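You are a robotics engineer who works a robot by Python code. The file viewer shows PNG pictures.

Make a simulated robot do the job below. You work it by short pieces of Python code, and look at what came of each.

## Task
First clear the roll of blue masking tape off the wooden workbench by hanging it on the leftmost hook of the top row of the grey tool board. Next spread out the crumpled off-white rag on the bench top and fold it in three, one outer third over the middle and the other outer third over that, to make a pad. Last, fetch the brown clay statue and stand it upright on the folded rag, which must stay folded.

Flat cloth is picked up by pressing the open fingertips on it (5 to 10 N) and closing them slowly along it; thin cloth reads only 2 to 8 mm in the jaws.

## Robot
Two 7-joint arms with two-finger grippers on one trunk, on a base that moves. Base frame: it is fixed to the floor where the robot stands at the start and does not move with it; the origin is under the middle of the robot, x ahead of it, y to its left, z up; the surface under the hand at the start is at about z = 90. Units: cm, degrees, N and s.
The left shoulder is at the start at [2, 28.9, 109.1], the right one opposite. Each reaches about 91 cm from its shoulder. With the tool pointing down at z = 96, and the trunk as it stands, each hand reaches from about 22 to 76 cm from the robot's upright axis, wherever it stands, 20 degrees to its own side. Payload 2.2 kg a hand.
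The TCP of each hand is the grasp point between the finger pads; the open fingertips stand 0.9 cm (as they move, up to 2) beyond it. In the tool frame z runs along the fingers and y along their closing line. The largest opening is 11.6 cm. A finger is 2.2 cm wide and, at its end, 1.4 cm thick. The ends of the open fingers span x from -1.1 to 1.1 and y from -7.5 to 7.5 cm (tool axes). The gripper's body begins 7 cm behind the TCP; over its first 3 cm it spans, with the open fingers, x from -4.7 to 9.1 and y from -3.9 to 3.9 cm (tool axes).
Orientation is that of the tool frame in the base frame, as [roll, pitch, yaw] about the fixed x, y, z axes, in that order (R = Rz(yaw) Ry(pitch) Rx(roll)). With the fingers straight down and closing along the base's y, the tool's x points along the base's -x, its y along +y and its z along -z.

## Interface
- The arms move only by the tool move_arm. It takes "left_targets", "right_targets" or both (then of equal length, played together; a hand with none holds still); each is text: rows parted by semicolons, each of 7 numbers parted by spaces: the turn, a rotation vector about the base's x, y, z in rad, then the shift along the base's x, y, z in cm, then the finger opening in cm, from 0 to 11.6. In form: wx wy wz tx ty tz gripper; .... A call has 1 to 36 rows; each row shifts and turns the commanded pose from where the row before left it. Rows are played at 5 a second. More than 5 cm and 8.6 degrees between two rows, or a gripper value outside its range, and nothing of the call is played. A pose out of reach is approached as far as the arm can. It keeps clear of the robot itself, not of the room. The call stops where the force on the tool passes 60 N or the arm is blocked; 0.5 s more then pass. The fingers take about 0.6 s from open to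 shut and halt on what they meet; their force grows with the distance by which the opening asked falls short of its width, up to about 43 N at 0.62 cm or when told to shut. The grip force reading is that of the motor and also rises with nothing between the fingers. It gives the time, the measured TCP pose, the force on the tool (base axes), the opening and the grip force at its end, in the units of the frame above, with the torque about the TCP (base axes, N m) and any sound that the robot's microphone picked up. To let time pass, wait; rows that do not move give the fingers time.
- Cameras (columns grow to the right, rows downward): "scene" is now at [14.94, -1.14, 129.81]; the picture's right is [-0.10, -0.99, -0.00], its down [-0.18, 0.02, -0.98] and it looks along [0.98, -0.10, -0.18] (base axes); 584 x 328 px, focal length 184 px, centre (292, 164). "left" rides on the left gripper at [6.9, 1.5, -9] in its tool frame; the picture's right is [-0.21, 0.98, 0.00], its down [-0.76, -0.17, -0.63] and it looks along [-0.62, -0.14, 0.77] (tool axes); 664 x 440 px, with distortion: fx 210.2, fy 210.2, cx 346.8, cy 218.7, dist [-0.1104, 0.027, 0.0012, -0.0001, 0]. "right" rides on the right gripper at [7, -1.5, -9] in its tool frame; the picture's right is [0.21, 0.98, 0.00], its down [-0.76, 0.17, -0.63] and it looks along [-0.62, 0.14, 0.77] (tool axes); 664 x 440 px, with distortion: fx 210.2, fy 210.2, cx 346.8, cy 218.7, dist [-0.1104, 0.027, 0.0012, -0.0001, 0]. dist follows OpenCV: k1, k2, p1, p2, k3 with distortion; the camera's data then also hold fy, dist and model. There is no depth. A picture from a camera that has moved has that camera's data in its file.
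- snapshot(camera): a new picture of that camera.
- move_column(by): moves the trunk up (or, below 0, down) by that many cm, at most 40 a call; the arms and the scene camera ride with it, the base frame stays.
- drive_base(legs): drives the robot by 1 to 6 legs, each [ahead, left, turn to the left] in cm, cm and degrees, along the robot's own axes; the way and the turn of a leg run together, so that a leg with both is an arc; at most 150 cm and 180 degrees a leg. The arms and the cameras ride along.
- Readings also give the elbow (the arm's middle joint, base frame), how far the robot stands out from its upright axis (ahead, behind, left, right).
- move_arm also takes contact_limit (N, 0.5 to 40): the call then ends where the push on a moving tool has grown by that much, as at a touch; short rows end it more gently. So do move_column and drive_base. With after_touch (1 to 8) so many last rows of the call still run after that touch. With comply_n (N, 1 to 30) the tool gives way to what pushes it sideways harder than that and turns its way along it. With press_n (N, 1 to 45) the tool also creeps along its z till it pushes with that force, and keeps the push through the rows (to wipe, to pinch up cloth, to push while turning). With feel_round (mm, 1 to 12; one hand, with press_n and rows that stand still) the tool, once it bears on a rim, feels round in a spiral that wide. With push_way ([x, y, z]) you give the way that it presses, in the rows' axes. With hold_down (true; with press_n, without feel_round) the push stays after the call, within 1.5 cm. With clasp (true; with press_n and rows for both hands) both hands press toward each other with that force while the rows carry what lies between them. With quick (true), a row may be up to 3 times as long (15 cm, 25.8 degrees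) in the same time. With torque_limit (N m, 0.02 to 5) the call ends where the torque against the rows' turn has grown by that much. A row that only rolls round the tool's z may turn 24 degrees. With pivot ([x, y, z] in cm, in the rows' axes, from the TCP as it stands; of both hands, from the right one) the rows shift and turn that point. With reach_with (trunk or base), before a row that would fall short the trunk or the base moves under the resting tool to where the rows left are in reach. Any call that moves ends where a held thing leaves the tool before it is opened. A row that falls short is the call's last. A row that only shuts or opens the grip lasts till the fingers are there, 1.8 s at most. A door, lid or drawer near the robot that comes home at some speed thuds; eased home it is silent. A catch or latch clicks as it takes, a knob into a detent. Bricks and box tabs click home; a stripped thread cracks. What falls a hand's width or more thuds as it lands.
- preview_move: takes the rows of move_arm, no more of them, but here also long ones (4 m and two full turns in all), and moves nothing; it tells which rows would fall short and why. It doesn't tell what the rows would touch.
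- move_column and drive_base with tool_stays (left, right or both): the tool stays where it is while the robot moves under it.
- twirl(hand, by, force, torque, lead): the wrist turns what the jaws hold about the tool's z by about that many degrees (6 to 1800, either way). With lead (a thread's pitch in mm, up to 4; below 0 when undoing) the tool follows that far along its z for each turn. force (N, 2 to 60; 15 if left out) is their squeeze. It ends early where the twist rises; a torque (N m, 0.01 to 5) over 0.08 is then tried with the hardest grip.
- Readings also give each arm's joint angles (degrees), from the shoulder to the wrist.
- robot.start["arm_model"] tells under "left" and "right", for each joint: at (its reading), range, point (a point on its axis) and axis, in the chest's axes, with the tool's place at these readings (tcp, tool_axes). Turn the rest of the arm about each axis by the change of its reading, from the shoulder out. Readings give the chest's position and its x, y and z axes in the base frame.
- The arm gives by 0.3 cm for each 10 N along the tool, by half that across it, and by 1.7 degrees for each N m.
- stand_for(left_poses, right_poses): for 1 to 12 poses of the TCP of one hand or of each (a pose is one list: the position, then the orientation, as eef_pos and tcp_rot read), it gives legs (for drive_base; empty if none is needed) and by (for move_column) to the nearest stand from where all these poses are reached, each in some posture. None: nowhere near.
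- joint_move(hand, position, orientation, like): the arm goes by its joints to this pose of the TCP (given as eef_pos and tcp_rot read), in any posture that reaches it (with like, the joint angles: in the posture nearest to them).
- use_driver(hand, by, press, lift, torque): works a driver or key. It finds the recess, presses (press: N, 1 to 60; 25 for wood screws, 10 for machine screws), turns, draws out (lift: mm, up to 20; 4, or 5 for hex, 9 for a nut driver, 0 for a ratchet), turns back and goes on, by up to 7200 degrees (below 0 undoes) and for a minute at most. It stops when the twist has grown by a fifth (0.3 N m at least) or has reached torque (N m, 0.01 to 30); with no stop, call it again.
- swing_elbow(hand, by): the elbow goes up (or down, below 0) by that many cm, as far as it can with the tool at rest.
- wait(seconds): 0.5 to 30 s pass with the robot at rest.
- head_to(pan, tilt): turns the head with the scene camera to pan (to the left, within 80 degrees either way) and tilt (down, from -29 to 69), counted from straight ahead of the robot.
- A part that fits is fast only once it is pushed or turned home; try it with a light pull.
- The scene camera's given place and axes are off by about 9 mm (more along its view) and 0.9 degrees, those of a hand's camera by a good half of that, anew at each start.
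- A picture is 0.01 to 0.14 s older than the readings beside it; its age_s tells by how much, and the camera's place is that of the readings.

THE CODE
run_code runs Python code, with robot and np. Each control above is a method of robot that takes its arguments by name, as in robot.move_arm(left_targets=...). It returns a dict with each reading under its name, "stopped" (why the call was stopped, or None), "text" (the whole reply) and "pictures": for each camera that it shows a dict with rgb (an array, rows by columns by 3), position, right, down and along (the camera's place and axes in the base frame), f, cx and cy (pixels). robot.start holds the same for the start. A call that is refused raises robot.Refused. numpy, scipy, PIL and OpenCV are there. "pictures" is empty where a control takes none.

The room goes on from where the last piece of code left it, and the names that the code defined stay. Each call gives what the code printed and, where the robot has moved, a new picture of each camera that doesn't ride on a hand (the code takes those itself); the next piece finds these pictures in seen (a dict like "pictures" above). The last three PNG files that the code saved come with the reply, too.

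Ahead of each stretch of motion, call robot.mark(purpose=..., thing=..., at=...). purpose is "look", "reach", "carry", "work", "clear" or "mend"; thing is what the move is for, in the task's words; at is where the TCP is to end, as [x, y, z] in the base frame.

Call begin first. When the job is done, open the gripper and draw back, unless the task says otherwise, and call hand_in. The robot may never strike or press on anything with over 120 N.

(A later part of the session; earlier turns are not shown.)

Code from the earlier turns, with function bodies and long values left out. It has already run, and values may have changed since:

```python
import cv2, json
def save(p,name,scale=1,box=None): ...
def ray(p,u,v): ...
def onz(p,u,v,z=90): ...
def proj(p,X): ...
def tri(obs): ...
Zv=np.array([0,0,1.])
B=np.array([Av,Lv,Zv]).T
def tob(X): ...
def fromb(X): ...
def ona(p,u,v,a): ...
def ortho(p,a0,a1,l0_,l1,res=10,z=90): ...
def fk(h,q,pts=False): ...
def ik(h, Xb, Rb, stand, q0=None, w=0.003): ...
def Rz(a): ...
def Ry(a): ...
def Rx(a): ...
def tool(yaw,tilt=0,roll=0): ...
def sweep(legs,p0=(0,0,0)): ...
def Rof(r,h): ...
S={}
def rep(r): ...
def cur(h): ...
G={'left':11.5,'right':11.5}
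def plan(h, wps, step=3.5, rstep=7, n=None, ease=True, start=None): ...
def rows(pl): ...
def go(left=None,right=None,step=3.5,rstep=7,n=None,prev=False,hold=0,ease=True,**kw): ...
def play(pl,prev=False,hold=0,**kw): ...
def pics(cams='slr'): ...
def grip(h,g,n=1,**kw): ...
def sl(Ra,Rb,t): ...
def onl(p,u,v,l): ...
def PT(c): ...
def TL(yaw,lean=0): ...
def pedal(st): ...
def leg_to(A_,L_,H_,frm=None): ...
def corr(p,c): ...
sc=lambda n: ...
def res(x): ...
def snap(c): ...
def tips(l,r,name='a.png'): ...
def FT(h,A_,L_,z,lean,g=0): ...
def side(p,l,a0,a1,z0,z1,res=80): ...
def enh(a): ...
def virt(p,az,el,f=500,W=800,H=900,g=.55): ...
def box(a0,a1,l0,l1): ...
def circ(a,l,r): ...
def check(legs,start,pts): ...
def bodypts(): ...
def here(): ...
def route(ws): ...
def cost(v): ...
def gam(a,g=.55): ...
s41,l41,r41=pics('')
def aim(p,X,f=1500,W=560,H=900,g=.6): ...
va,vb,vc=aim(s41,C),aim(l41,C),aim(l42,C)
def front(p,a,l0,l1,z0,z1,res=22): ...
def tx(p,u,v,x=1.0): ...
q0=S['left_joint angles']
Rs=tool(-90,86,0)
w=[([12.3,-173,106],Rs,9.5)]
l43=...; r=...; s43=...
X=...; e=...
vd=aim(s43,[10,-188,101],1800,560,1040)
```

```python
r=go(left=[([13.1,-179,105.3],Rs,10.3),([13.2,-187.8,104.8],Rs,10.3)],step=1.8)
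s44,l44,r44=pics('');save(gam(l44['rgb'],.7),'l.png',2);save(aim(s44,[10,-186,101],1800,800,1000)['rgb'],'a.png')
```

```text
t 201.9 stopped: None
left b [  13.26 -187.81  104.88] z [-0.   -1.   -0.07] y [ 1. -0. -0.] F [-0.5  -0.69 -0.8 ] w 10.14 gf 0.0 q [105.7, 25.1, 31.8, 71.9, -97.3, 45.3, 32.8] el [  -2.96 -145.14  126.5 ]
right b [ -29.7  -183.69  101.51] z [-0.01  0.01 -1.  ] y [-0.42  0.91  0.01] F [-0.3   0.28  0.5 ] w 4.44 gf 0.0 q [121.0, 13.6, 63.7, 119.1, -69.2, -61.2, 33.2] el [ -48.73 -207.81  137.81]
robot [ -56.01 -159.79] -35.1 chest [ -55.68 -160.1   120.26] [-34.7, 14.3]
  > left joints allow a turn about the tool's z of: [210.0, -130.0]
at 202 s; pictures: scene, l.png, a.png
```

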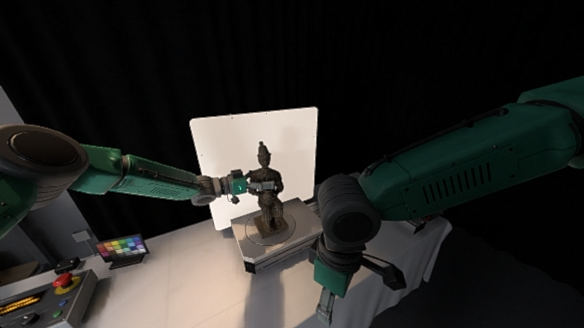

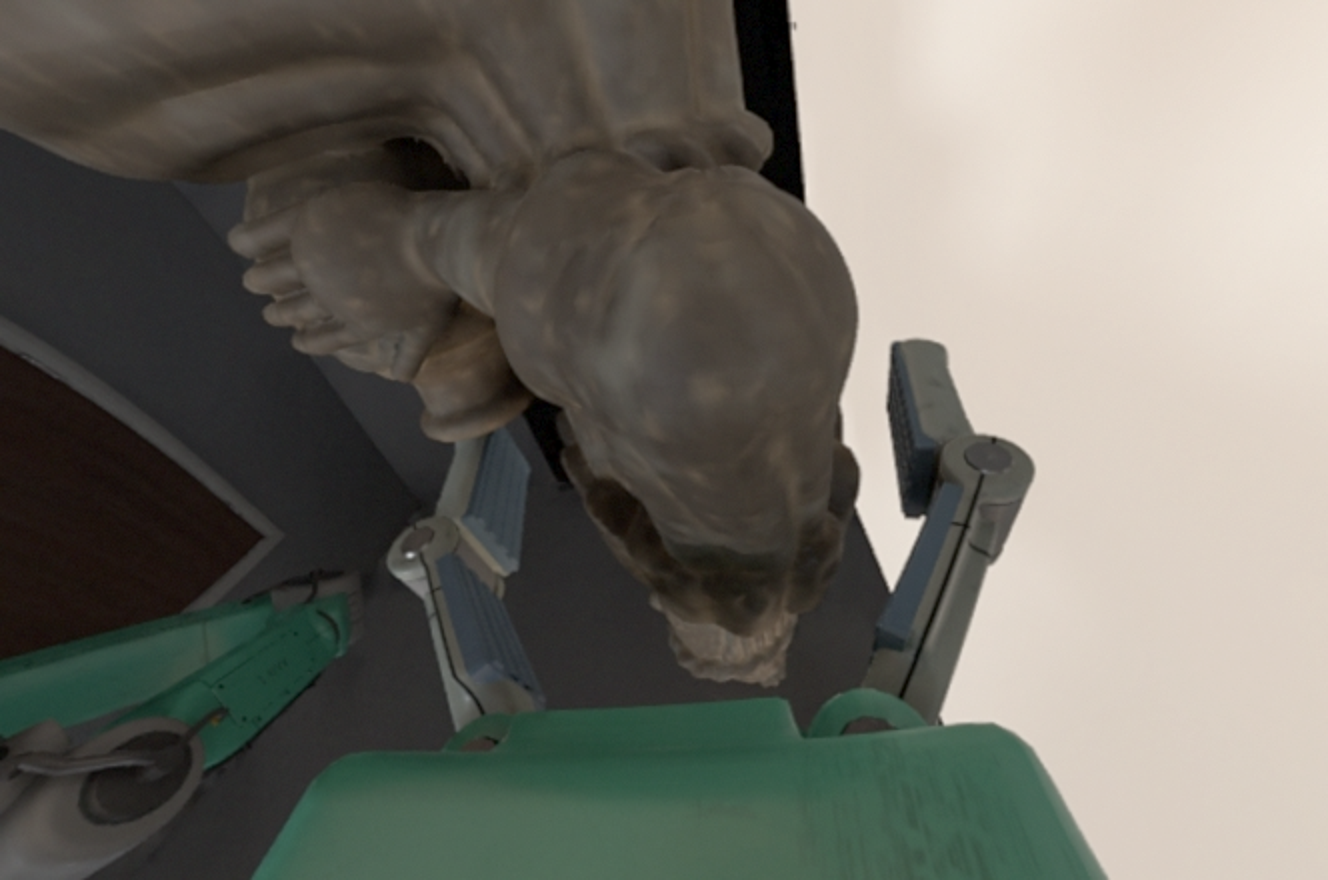

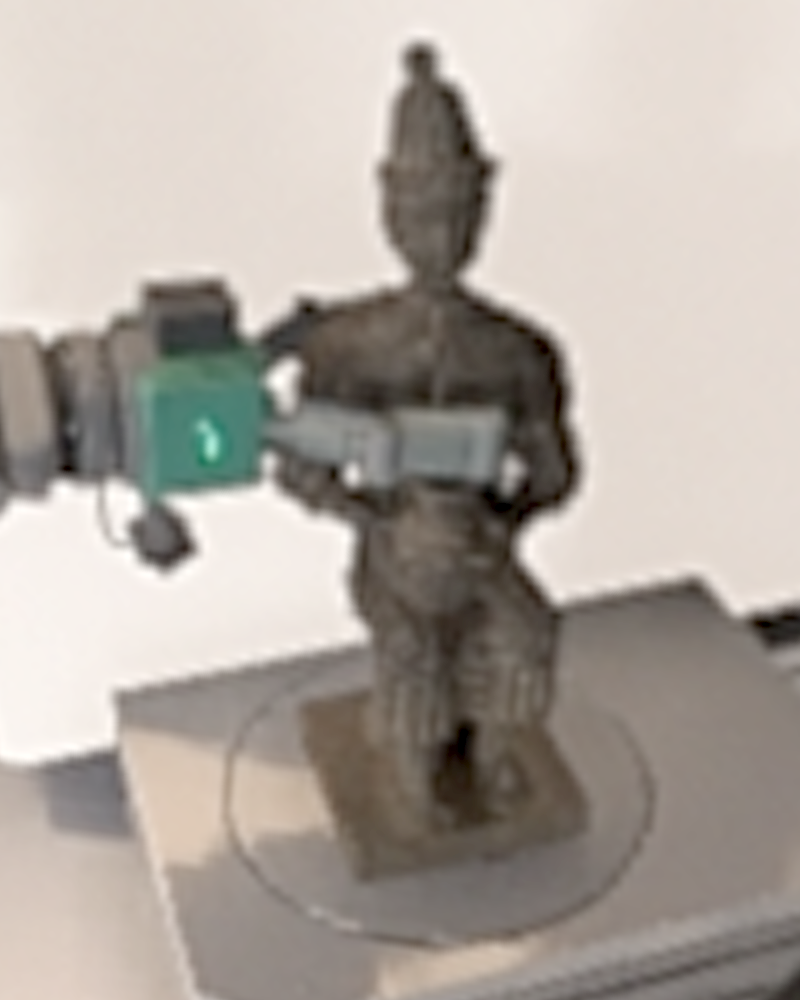

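```python
r=robot.move_arm(left_targets='0 0 0 0 0 0 8.3; 0 0 0 0 0 0 7.3; 0 0 0 0 0 0 6.3; 0 0 0 0 0 0 0');G['left']=0;rep(r);print(r['left_ft_torque'])
s45,l45,r45=pics('')
Pgs,Rgs=cur('left')
if 5<S['left_grip_width']<8.2 and np.linalg.norm(S['left_ft_force'])<15:
    robot.mark(purpose='carry',thing='brown clay statue',at=list(fromb([70,42,111])))
    r=go(left=[(Pgs+[0,0,3.5],Rs,0)],n=6,hold=2);print(tob(r['left_ft_torque']))
s46,l46,r46=pics('')
save(gam(np.hstack([l45['rgb'],l46['rgb']]),.7),'l.png',1.3);save(np.hstack([aim(p,[10,-186,103],1800,800,1000)['rgb'] for p in (s45,s46)]),'a.png')
```

```text
t 203.7 stopped: None
left b [  13.21 -187.81  104.86] z [-0.01 -1.   -0.07] y [ 1.   -0.01  0.  ] F [-2.13  1.58  0.3 ] w 6.99 gf 41.4 q [105.7, 25.0, 31.7, 71.9, -97.3, 45.4, 32.6] el [  -2.96 -145.14  126.5 ]
right b [ -29.72 -183.68  101.52] z [-0.01  0.01 -1.  ] y [-0.42  0.91  0.01] F [-0.44 -0.42  0.  ] w 4.44 gf 0.0 q [121.0, 13.6, 63.7, 119.1, -69.2, -61.2, 33.2] el [ -48.73 -207.81  137.81]
robot [ -56.01 -159.79] -35.1 chest [ -55.71 -160.1   120.26] [-34.7, 14.3]
  > left_mean force: [-0.28, 0.7, -0.01]
  > right_mean force: [-0.02, 0.03, 0.04]
  > left joints allow a turn about the tool's z of: [210.0, -130.0]
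[-0.03, -0.06, 0.03]
t 206.1 stopped: None
left b [  13.12 -187.98  108.44] z [ 0.   -1.   -0.07] y [ 1.  0. -0.] F [  0.39   0.14 -17.9 ] w 6.99 gf 40.4 q [110.9, 25.7, 30.8, 75.5, -96.7, 43.5, 33.8] el [  -3.53 -144.08  129.65]
right b [ -29.81 -183.69  101.44] z [-0.01  0.01 -1.  ] y [-0.42  0.91  0.01] F [ 0.58 -0.33  0.2 ] w 4.44 gf 0.0 q [121.2, 13.7, 63.7, 119.4, -69.3, -61.1, 33.5] el [ -48.4  -207.54  137.88]
robot [ -56.01 -159.79] -35.1 chest [ -55.26 -159.99  120.26] [-34.7, 14.3]
  > left_mean force: [-0.01, 0.06, -18.61]
  > right_mean force: [0.34, 0.23, -0.07]
  > left joints allow a turn about the tool's z of: [240.0, -130.0]
[ 0.06 -0.32  0.  ]
at 206 s; pictures: scene, l.png, a.png
```

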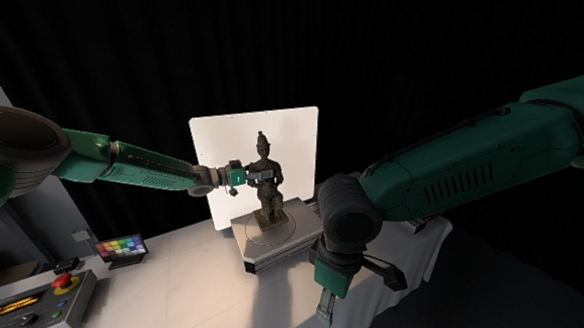

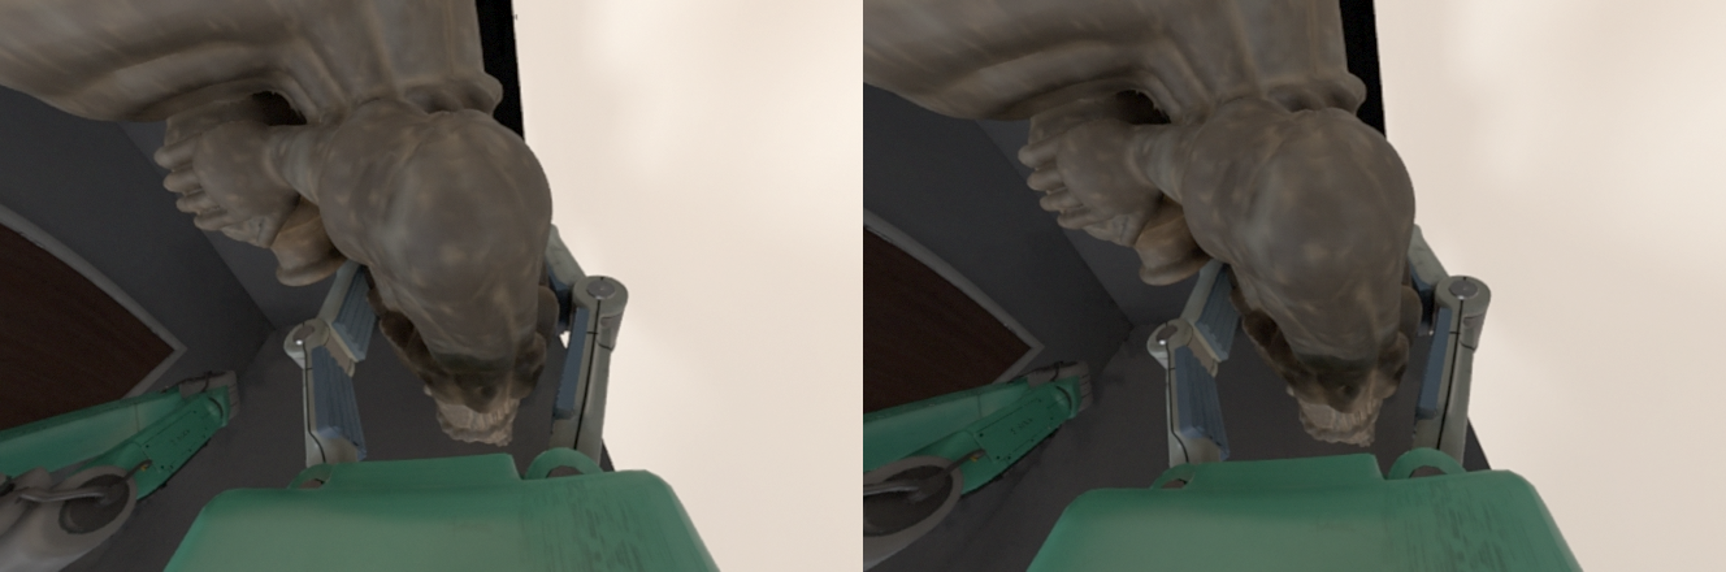

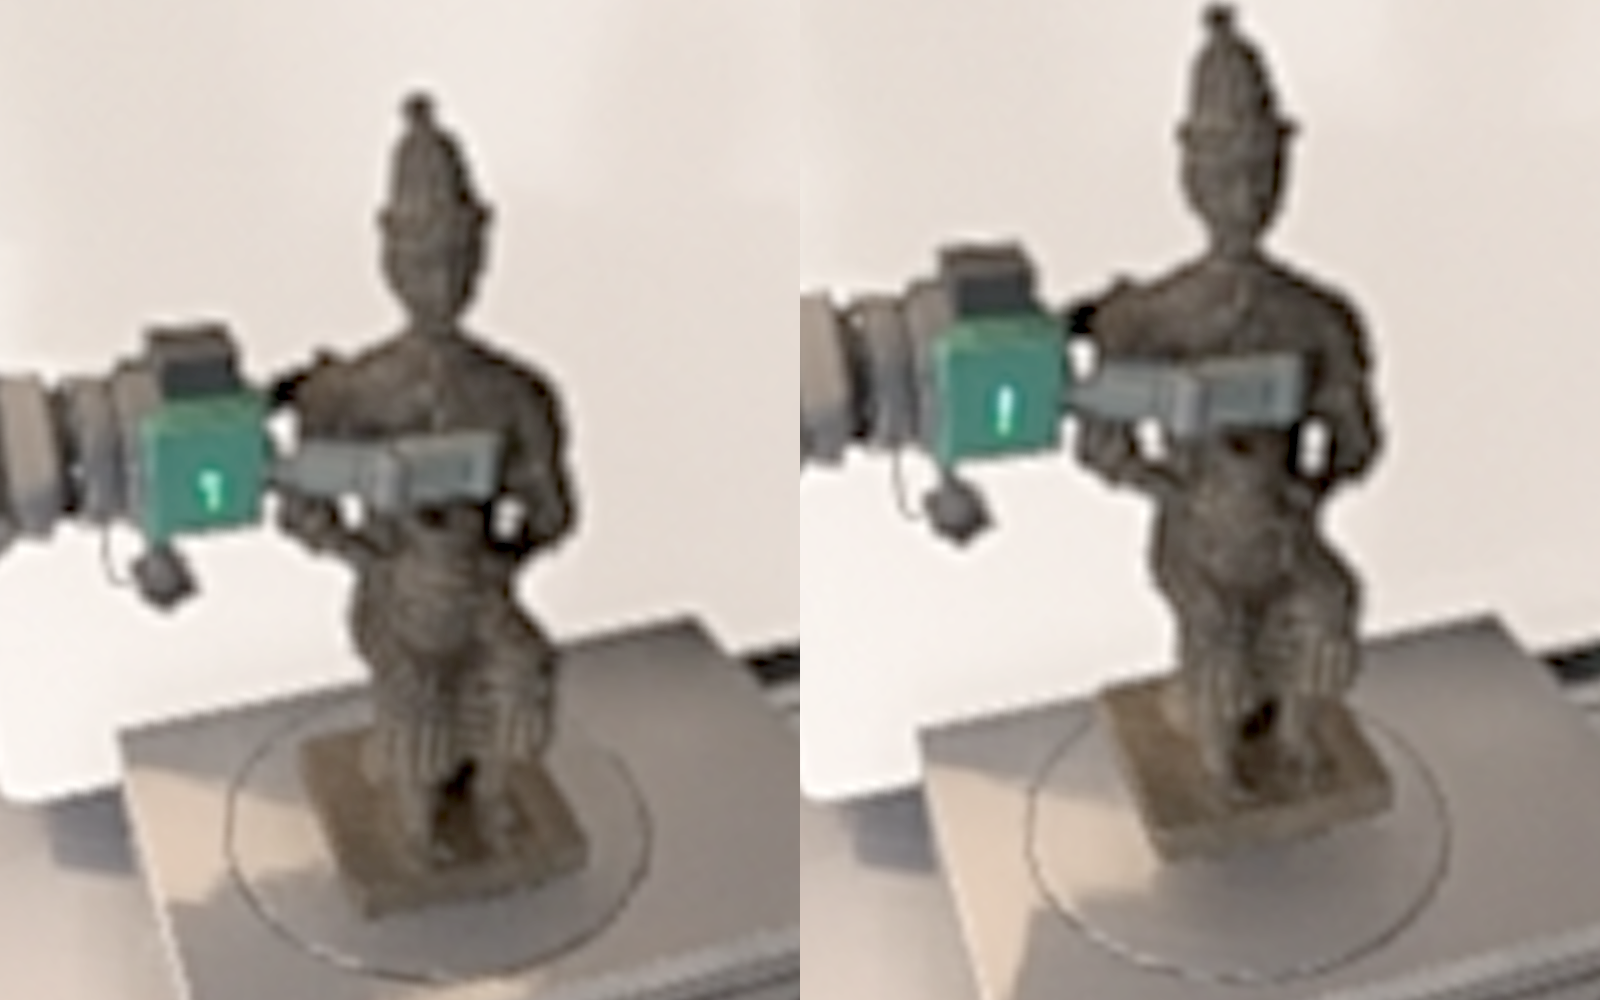

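```python
h=here();Pc=np.r_[h[:2],0]+Rz(h[2])@[55,10,117];Rc=tool(h[2]-30,86,0);print(Pc)
w=[([8,-187,113],sl(Rs,Rc,.25),0),(Pc,Rc,0)]
r=go(left=w,step=1.8,rstep=3,prev=True)
if 'every row' in r['text']:
    r=go(left=w,step=1.8,rstep=3)
s47,l47,r47=pics('');save(gam(np.hstack([l45['rgb'],l47['rgb']]),.7),'l.png',1.3)
bp=bodypts();h0=here();print(bp,S['stands out'])
```

```text
[  -5.26 -183.24  117.  ]
every row is in reach
t 209.8 stopped: None
left b [  -5.16 -183.15  116.86] z [ 0.42 -0.91 -0.06] y [ 0.91  0.42 -0.  ] F [  0.39  -0.58 -18.3 ] w 6.78 gf 34.1 q [137.7, 21.2, 30.6, 129.6, -14.9, 59.6, -29.6] el [ -10.74 -142.13  144.06]
right b [ -29.82 -183.68  101.43] z [-0.01  0.01 -1.  ] y [-0.42  0.91  0.01] F [ 0.14  0.69 -0.2 ] w 4.44 gf 0.2 q [121.0, 13.6, 63.7, 119.1, -69.2, -61.2, 33.3] el [ -48.73 -207.52  137.61]
robot [ -56.02 -159.79] -35.1 chest [ -55.49 -160.14  120.19] [-34.7, 14.3]
  > left joints allow a turn about the tool's z of: [100.0, -320.0]
[array([ 2., 29.,  8.]), array([  2., -29.,   8.]), array([26.89, 40.48,  8.  ]), array([55.04, 10.13, 10.  ]), array([ 33.41, -34.87,   8.  ]), array([35.17, -4.48, 10.  ])] [59.1, 30.9, 48.3, 42.0]
at 210 s; pictures: scene, l.png
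```

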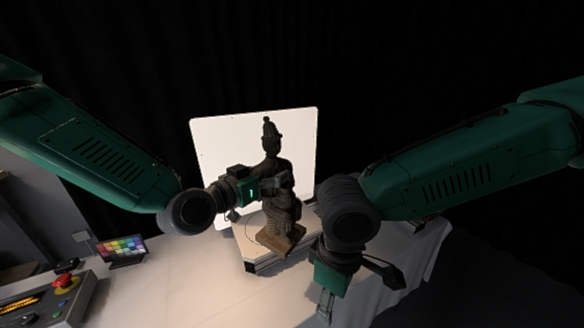

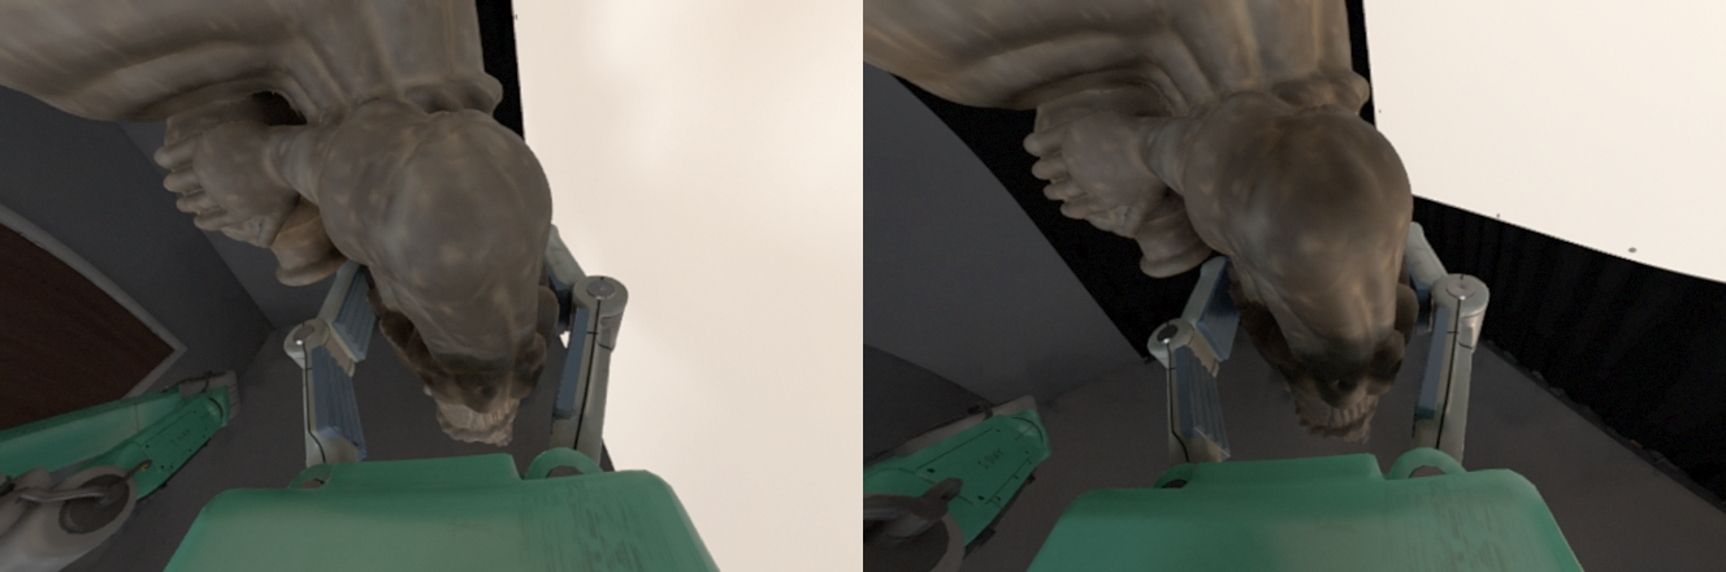

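```python
l48=snap('left')
def shift(a,b):
    A_=cv2.cvtColor(a['rgb'],cv2.COLOR_RGB2GRAY).astype(np.float32);B_=cv2.cvtColor(b['rgb'],cv2.COLOR_RGB2GRAY).astype(np.float32);o=[]
    hp=lambda x:cv2.GaussianBlur(x,(0,0),1)-cv2.GaussianBlur(x,(0,0),5)
    A_,B_=hp(A_),hp(B_)
    for u,v in [(140,135),(225,200),(215,85),(340,80),(360,295)]:
        m=cv2.matchTemplate(B_[v-45:v+45,u-45:u+45],A_[v-20:v+20,u-20:u+20],cv2.TM_CCOEFF_NORMED);_,s,_,p=cv2.minMaxLoc(m);o.append((p[0]-25,p[1]-25,round(s,2)))
    return o
print(shift(l45,l46),shift(l45,l47),shift(l47,l48),sep='\n')
```

```text
[(1, -1, 0.97), (0, -1, 0.98), (0, -1, 0.97), (0, -1, 0.96), (0, 0, 0.98)]
[(5, -10, 0.93), (1, -7, 0.89), (4, -7, 0.5), (0, -5, 0.32), (-4, -4, 0.73)]
[(0, 0, 1.0), (0, 0, 1.0), (0, 0, 0.99), (0, 0, 1.0), (0, 0, 0.99)]
at 210 s; pictures: none, as the robot has not moved
```

```python
r=robot.wait(seconds=0.5);rep(r);print(cur('left')[1].T@tob(r['left_ft_torque']))
l49=snap('left');print(shift(l47,l49))
# surface points of the statue's side from two hand pictures
pts=[('knuckle',(553,162),(232,240)),('gap',(614,124),(412,155)),('belt',(744,121),(765,135)),('jarlip',(590,245),(425,428))]
for nm,a,b in pts:
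    X,e=tri([(l43,a[0]/2,a[1]/2),(l44,b[0]/2,b[1]/2)]);print(nm,tob(X),e)
P=cur('left')[0]
save(np.hstack([aim(p,P+[-2,-1,-6],1700,700,1000)['rgb'] for p in (s47,r47)]),'a.png')
```

```text
t 210.3 stopped: None
left b [  -5.17 -183.15  116.84] z [ 0.42 -0.91 -0.06] y [ 0.91  0.42 -0.  ] F [ -0.25   0.19 -17.9 ] w 6.78 gf 34.5 q [137.7, 21.2, 30.6, 129.6, -14.9, 59.5, -29.6] el [ -10.74 -142.13  144.06]
right b [ -29.82 -183.68  101.43] z [-0.01  0.01 -1.  ] y [-0.42  0.91  0.01] F [ 0.11 -0.53 -0.5 ] w 4.44 gf 0.0 q [121.0, 13.6, 63.7, 119.1, -69.2, -61.2, 33.3] el [ -48.73 -207.52  137.61]
robot [ -56.01 -159.79] -35.1 chest [ -55.49 -160.14  120.19] [-34.7, 14.3]
  > left_mean force: [0.2, -0.07, -18.65]
  > right_mean force: [-0.13, -0.22, 0.05]
[-0.02  0.13  0.31]
[(0, 0, 1.0), (0, 0, 1.0), (0, 0, 0.99), (0, 0, 0.99), (0, 0, 0.99)]
knuckle [   7.02 -185.51   98.14] [0.18, 0.18]
gap [   9.94 -186.94   97.45] [0.03, 0.03]
belt [  15.62 -184.12   98.71] [0.05, 0.05]
jarlip [   7.28 -186.51  102.47] [0.17, 0.17]
at 210 s; pictures: scene, a.png
```

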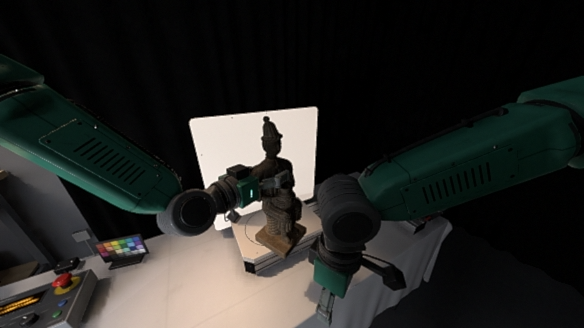

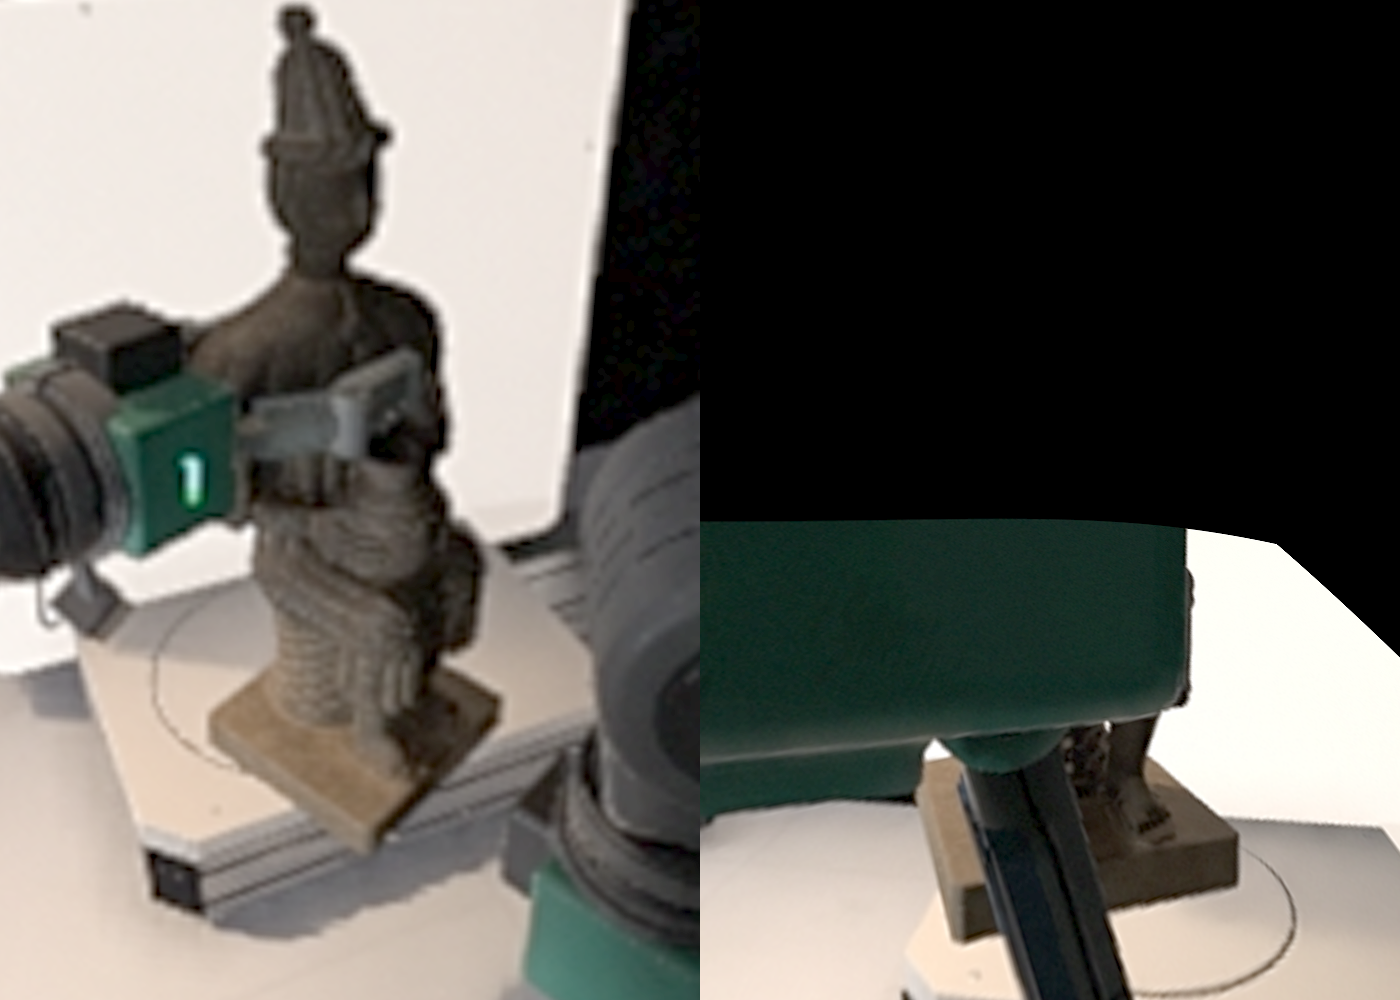

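```python
Rd=tool(-15,86,-1.5)
Pd=np.array([10.3,-188,0])+Rz(-15)@[-0.2,2.9,0]+[0,0,104.95]
robot.mark(purpose='mend',thing='brown clay statue',at=list(fromb(Pd)))
w=[([4,-184.5,110],tool(-50,86,0),0),(Pd+[-1,0,1.8],tool(-22,86,0),0),(Pd+[0,0,0.9],Rd,0)]
r=go(left=w,n=32,prev=True)
if 'every row' in r['text']:
    r=go(left=w,n=32)
    s50,l50,r50=pics('');print(shift(l45,l50))
    save(np.hstack([aim(p,Pd+[-1,-2,-6],1700,700,1000)['rgb'] for p in (s50,r50)]),'a.png')
```

```text
every row is in reach
t 217.0 stopped: None
left b [  10.84 -185.15  105.82] z [ 0.96 -0.26 -0.08] y [ 0.26  0.97 -0.02] F [  0.2    0.61 -18.9 ] w 6.74 gf 41.5 q [113.8, 3.9, 34.5, 94.7, 29.3, 82.3, -38.7] el [  -9.28 -156.37  132.75]
right b [ -29.8  -183.73  101.42] z [-0.01  0.01 -1.  ] y [-0.42  0.91  0.01] F [ 0.03 -0.58  0.6 ] w 4.44 gf 0.1 q [121.1, 13.6, 63.7, 119.3, -69.3, -61.1, 33.5] el [ -48.52 -207.4   138.16]
robot [ -56.01 -159.79] -35.1 chest [ -55.43 -160.3   120.26] [-34.7, 14.3]
  > left joints allow a turn about the tool's z of: [110.0, -290.0]
[(14, 7, 0.45), (10, -3, 0.52), (25, -8, 0.36), (-2, -5, 0.42), (-3, -4, 0.72)]
at 217 s; pictures: scene, a.png
```

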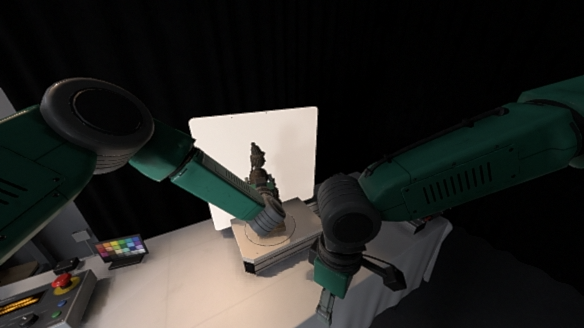

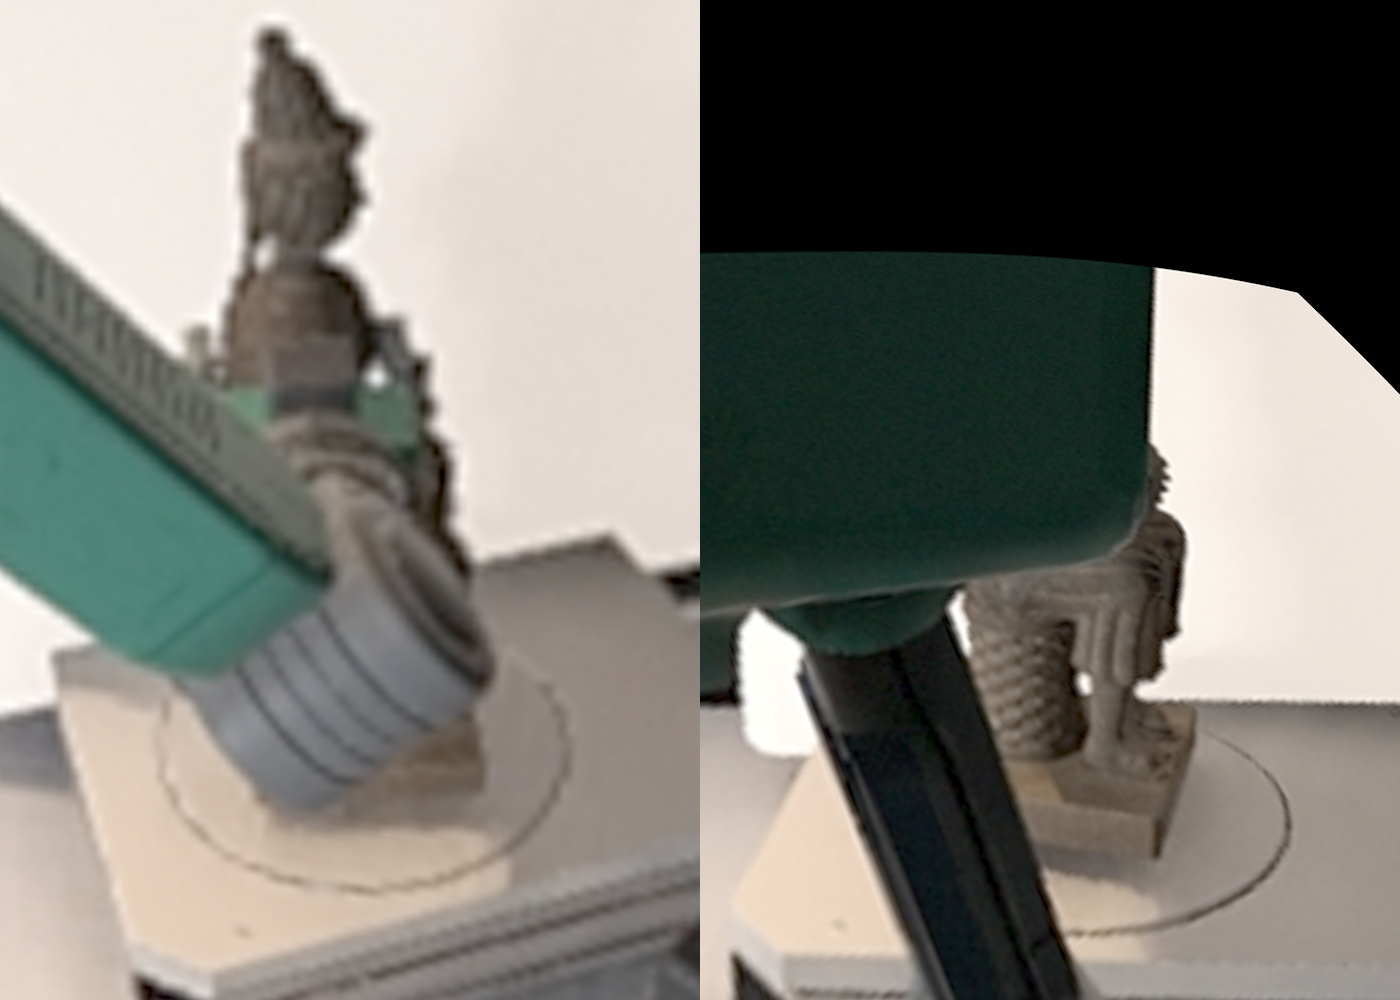

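```python
r=go(left=[(Pd+[0,0,-0.5],Rd,0)],n=10,ease=False,contact_limit=14)
print(cur('left')[1].T@tob(r['left_ft_torque']))
s51,l51,r51=pics('');print(shift(l50,l51))
save(np.hstack([aim(p,Pd+[-1,-2,-16],2800,700,700)['rgb'] for p in (r50,r51)]),'a.png')
```

```text
t 219.2 stopped: None
left b [  10.74 -185.22  104.93] z [ 0.96 -0.26 -0.07] y [ 0.26  0.97 -0.03] F [ 2.77 -1.28 -7.3 ] w 6.74 gf 41.8 q [112.4, 3.5, 34.1, 93.7, 28.4, 82.6, -37.6] el [  -9.27 -156.92  132.12]
right b [ -29.74 -183.63  101.46] z [-0.01  0.01 -1.  ] y [-0.42  0.91  0.01] F [ 0.28 -0.06 -0.4 ] w 4.44 gf 0.0 q [121.1, 13.6, 63.7, 119.2, -69.3, -61.1, 33.4] el [ -48.52 -207.4   138.16]
robot [ -56.  -159.8] -35.1 chest [ -55.34 -160.17  120.26] [-34.7, 14.3]
  > left joints allow a turn about the tool's z of: [110.0, -290.0]
[-0.03  0.24  0.41]
[(0, 0, 0.98), (0, 0, 1.0), (0, 0, 0.99), (0, 0, 0.99), (0, 0, 0.99)]
at 219 s; pictures: scene, a.png
```

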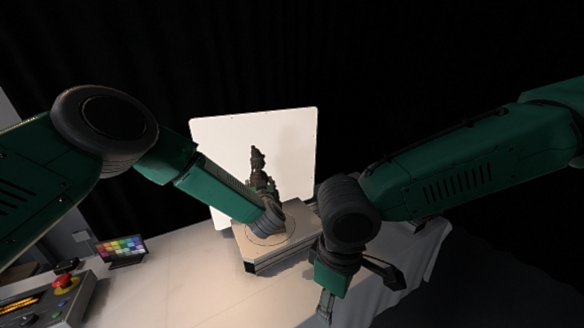

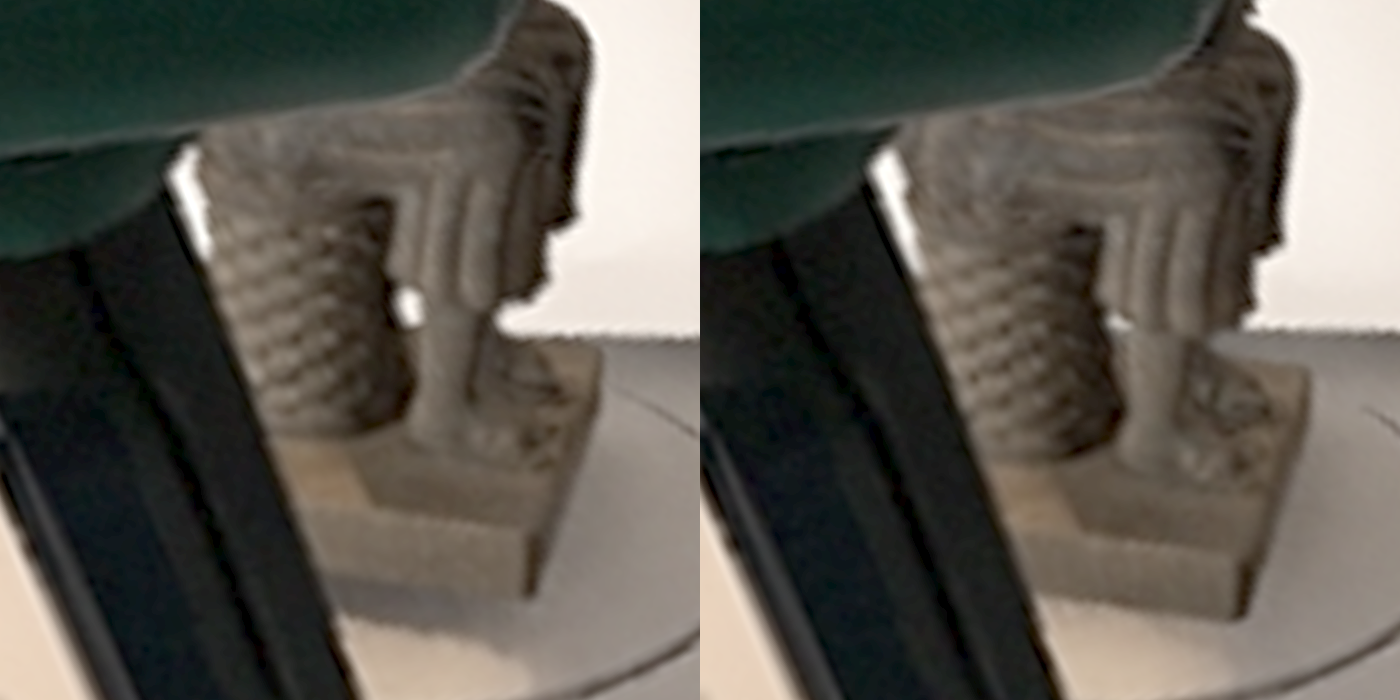

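```python
r=robot.move_arm(left_targets='0 0 0 0 0 -0.12 0; 0 0 0 0 0 -0.12 0; 0 0 0 0 0 0 7.4; 0 0 0 0 0 0 10.5');G['left']=10.5;rep(r)
P,R=cur('left')
Cs=np.array([10.3,-188,0])
def around(az,d,z,g=10.5): return (Cs+Rz(az)@[-d,0,z],tool(az,86,0),g)
w=[(P-7*R[:,2],tool(-17,86,0),10.5),(P-11*R[:,2]+[0,2,0],tool(-30,86,0),10.5),around(-65,15,101),around(-105,15,97)]
r=go(left=w+[around(-105,2,95.5)],step=2.2,rstep=5,prev=True)
if 'every row' in r['text']:
    r=go(left=w,step=2.2,rstep=5)
    s52,l52,r52=pics('');save(gam(l52['rgb'],.7),'l.png',2)
    v1,v2=[aim(p,[10,-187,100],1700,800,1000) for p in (s52,r52)]
    save(np.hstack([v1['rgb'],v2['rgb']]),'a.png')
```

```text
t 221.3 stopped: None
left b [  10.84 -185.18  104.27] z [ 0.96 -0.26 -0.06] y [ 0.25  0.97 -0.03] F [ 0.89  0.11 -0.7 ] w 10.34 gf 0.0 q [111.3, 3.1, 33.5, 92.7, 27.7, 82.9, -36.9] el [  -9.22 -157.22  131.1 ]
right b [ -29.86 -183.79  101.52] z [-0.01  0.01 -1.  ] y [-0.42  0.91  0.01] F [-0.14  0.03 -0.3 ] w 4.44 gf 0.1 q [120.9, 13.6, 63.7, 119.0, -69.3, -61.2, 33.2] el [ -48.55 -207.64  137.81]
robot [ -56.01 -159.79] -35.1 chest [ -55.71 -160.22  120.24] [-34.7, 14.3]
  > left_mean force: [-0.08, 0.08, -0.08]
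  > right_mean force: [-0.06, 0.02, -0.12]
  > left joints allow a turn about the tool's z of: [110.0, -290.0]
every row is in reach
t 226.7 stopped: None
left b [  14.34 -173.5    96.94] z [-0.26 -0.96 -0.07] y [ 0.97 -0.26 -0.01] F [ 1.03  0.44 -1.  ] w 10.34 gf 0.1 q [100.8, 20.0, -1.8, 62.7, -93.6, 85.2, 37.6] el [  -2.91 -146.96  124.01]
right b [ -29.74 -183.66  101.55] z [-0.01  0.01 -1.  ] y [-0.42  0.91  0.01] F [-0.17  0.25 -0.8 ] w 4.44 gf 0.1 q [121.0, 13.7, 63.7, 119.2, -69.3, -61.2, 33.2] el [ -48.44 -207.59  137.63]
robot [ -56.01 -159.79] -35.1 chest [ -55.65 -159.95  120.22] [-34.7, 14.3]
  > left joints allow a turn about the tool's z of: [210.0, -130.0]
at 227 s; pictures: scene, l.png, a.png
```

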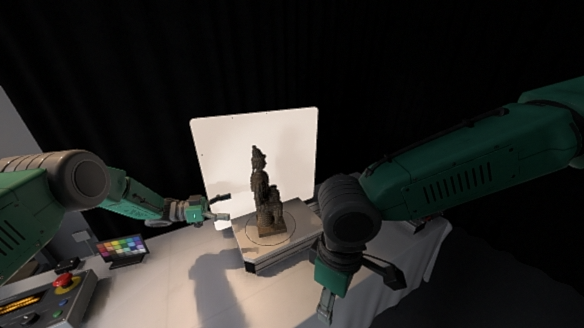

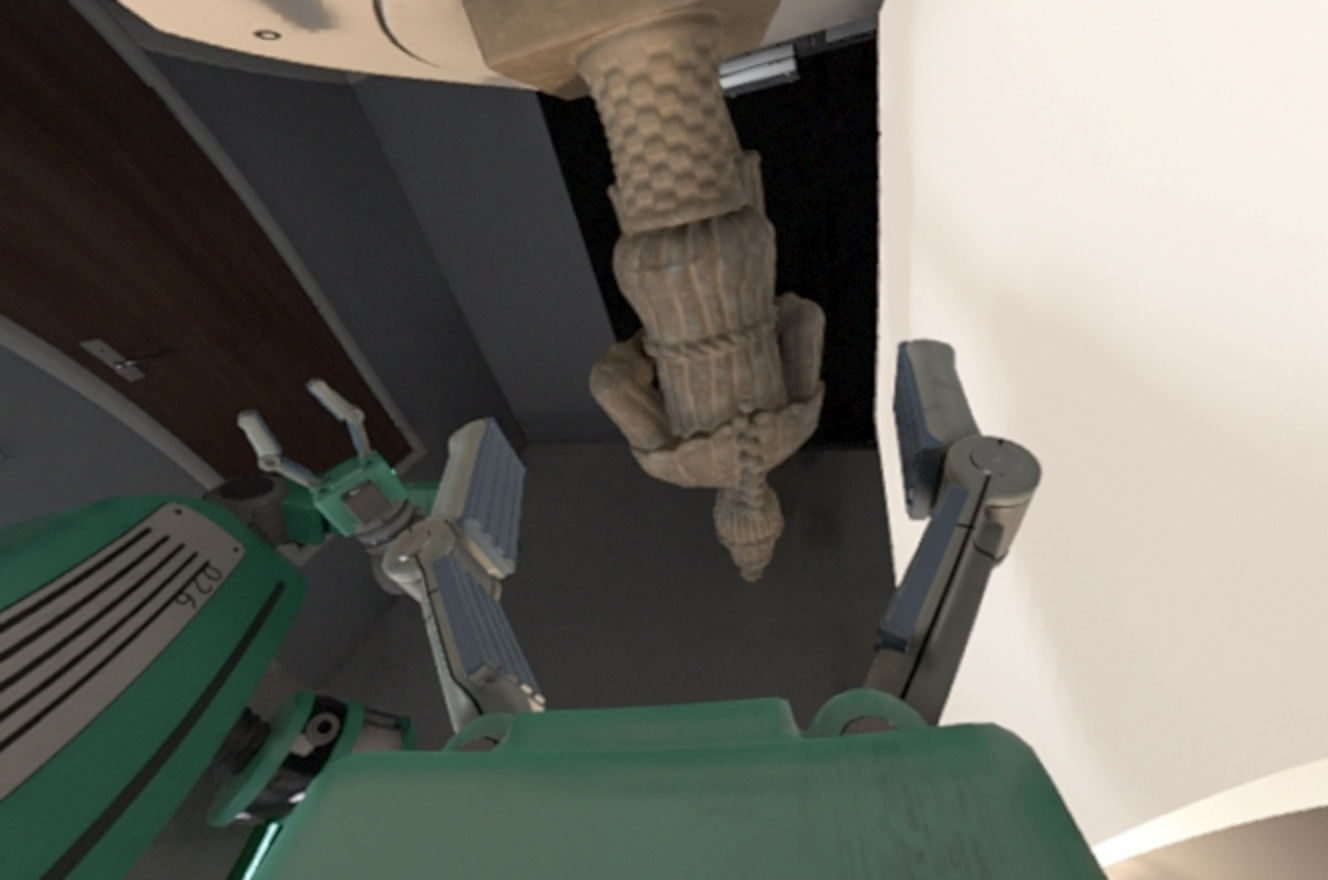

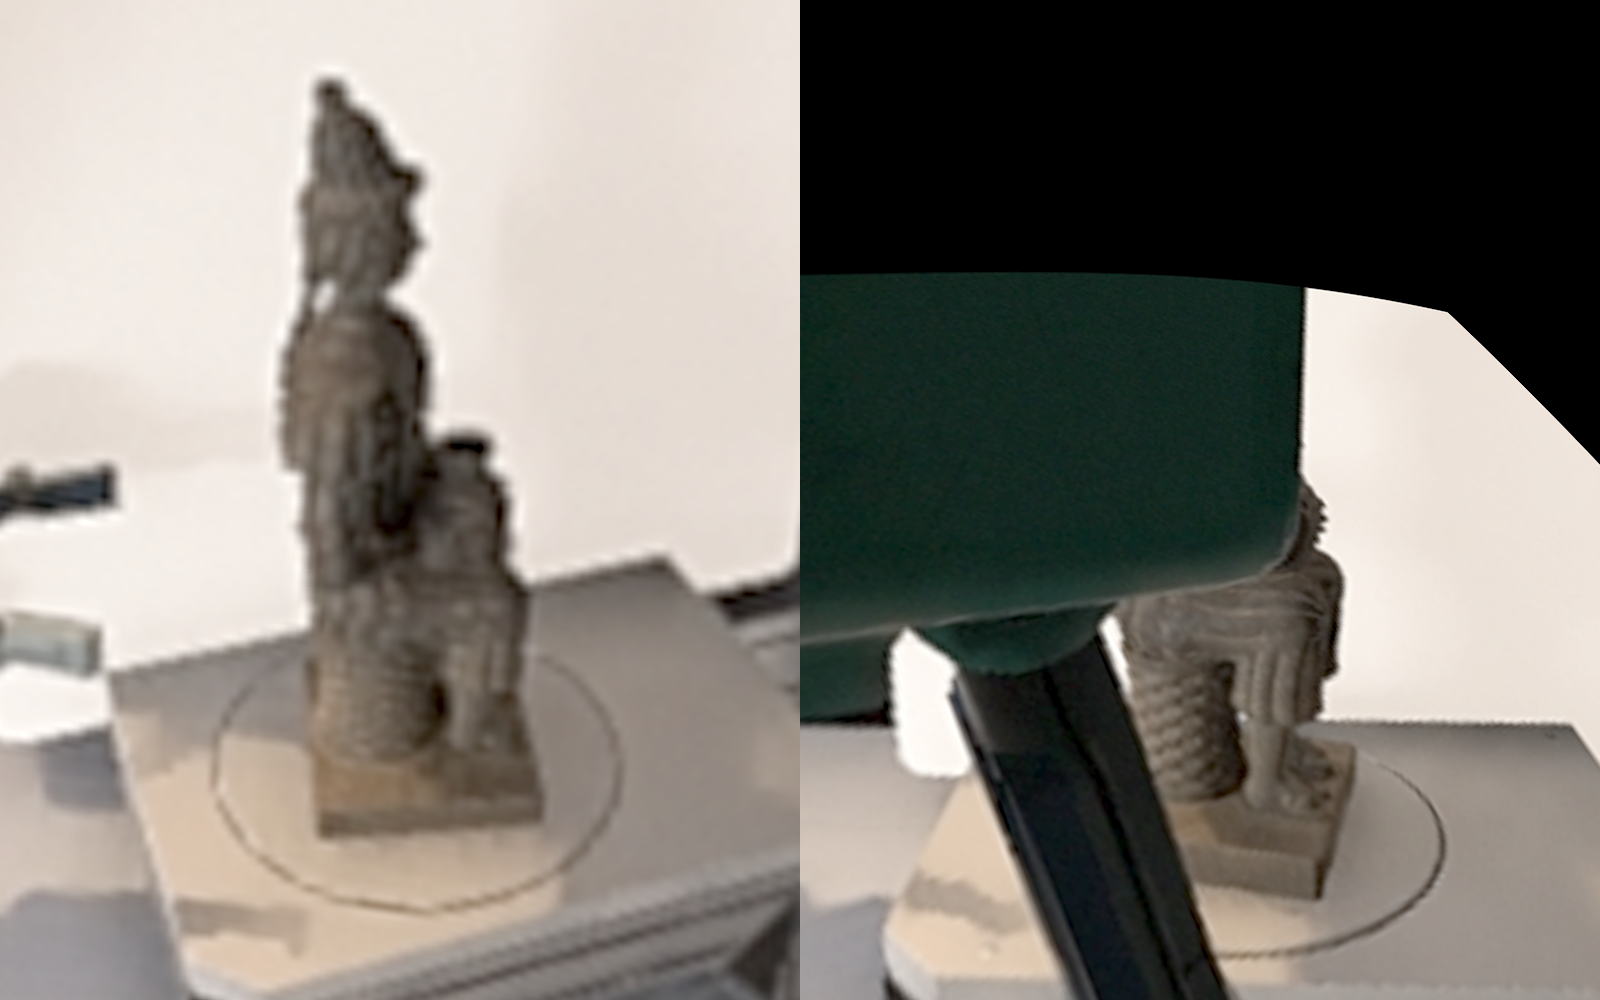

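```python
print([tob(onz(v1,*p,84.4)) for p in [(319,839),(544,821)]],tob(onz(v2,520,899,84.4)))
X,e=tri([(v1,328,85),(l52,752/2,577/2)]);print('top',tob(X),e)
def plane(p,O,ex,x0,x1,z0,z1,res=45):
    xx=np.arange(x0,x1,1/res);zz=np.arange(z1,z0,-1/res)
    XX,ZZ=np.meshgrid(xx,zz);X=(np.array(O)+XX[...,None]*ex+ZZ[...,None]*Zv)@B.T
    uv=proj(p,X.reshape(-1,3)).reshape(2,*XX.shape).astype(np.float32)
    im=np.ascontiguousarray(gam(cv2.remap(p['rgb'],uv[0]-.5,uv[1]-.5,cv2.INTER_CUBIC),.6))
    for x in range(int(x0),int(x1)+1):
        cv2.putText(im,str(x),(int((x-x0)*res)-6,12),0,0.45,(0,200,255),1)
        for z in range(int(z0),int(z1)+1): cv2.drawMarker(im,(int((x-x0)*res),int((z1-z)*res)),(0,120,255),cv2.MARKER_CROSS,5,1)
    for z in range(int(z0),int(z1)+1): cv2.putText(im,str(z),(2,int((z1-z)*res)+4),0,0.45,(0,200,255),1)
    return im
fw=Rz(-105)@[1,0,0];lf=Rz(-105)@[0,1,0]
save(np.hstack([plane(l52,Cs-2.5*fw,lf,-8,8,83,106),plane(r52,Cs-2.5*lf,fw,-8,8,83,106)]),'a.png')
```

```text
[array([   6.3, -181.6,   84.4]), array([   3.73, -191.99,   84.4 ])] [   3.75 -192.09   84.4 ]
top [  11.33 -184.46  118.73] [0.17, 0.17]
at 227 s; pictures: a.png
```

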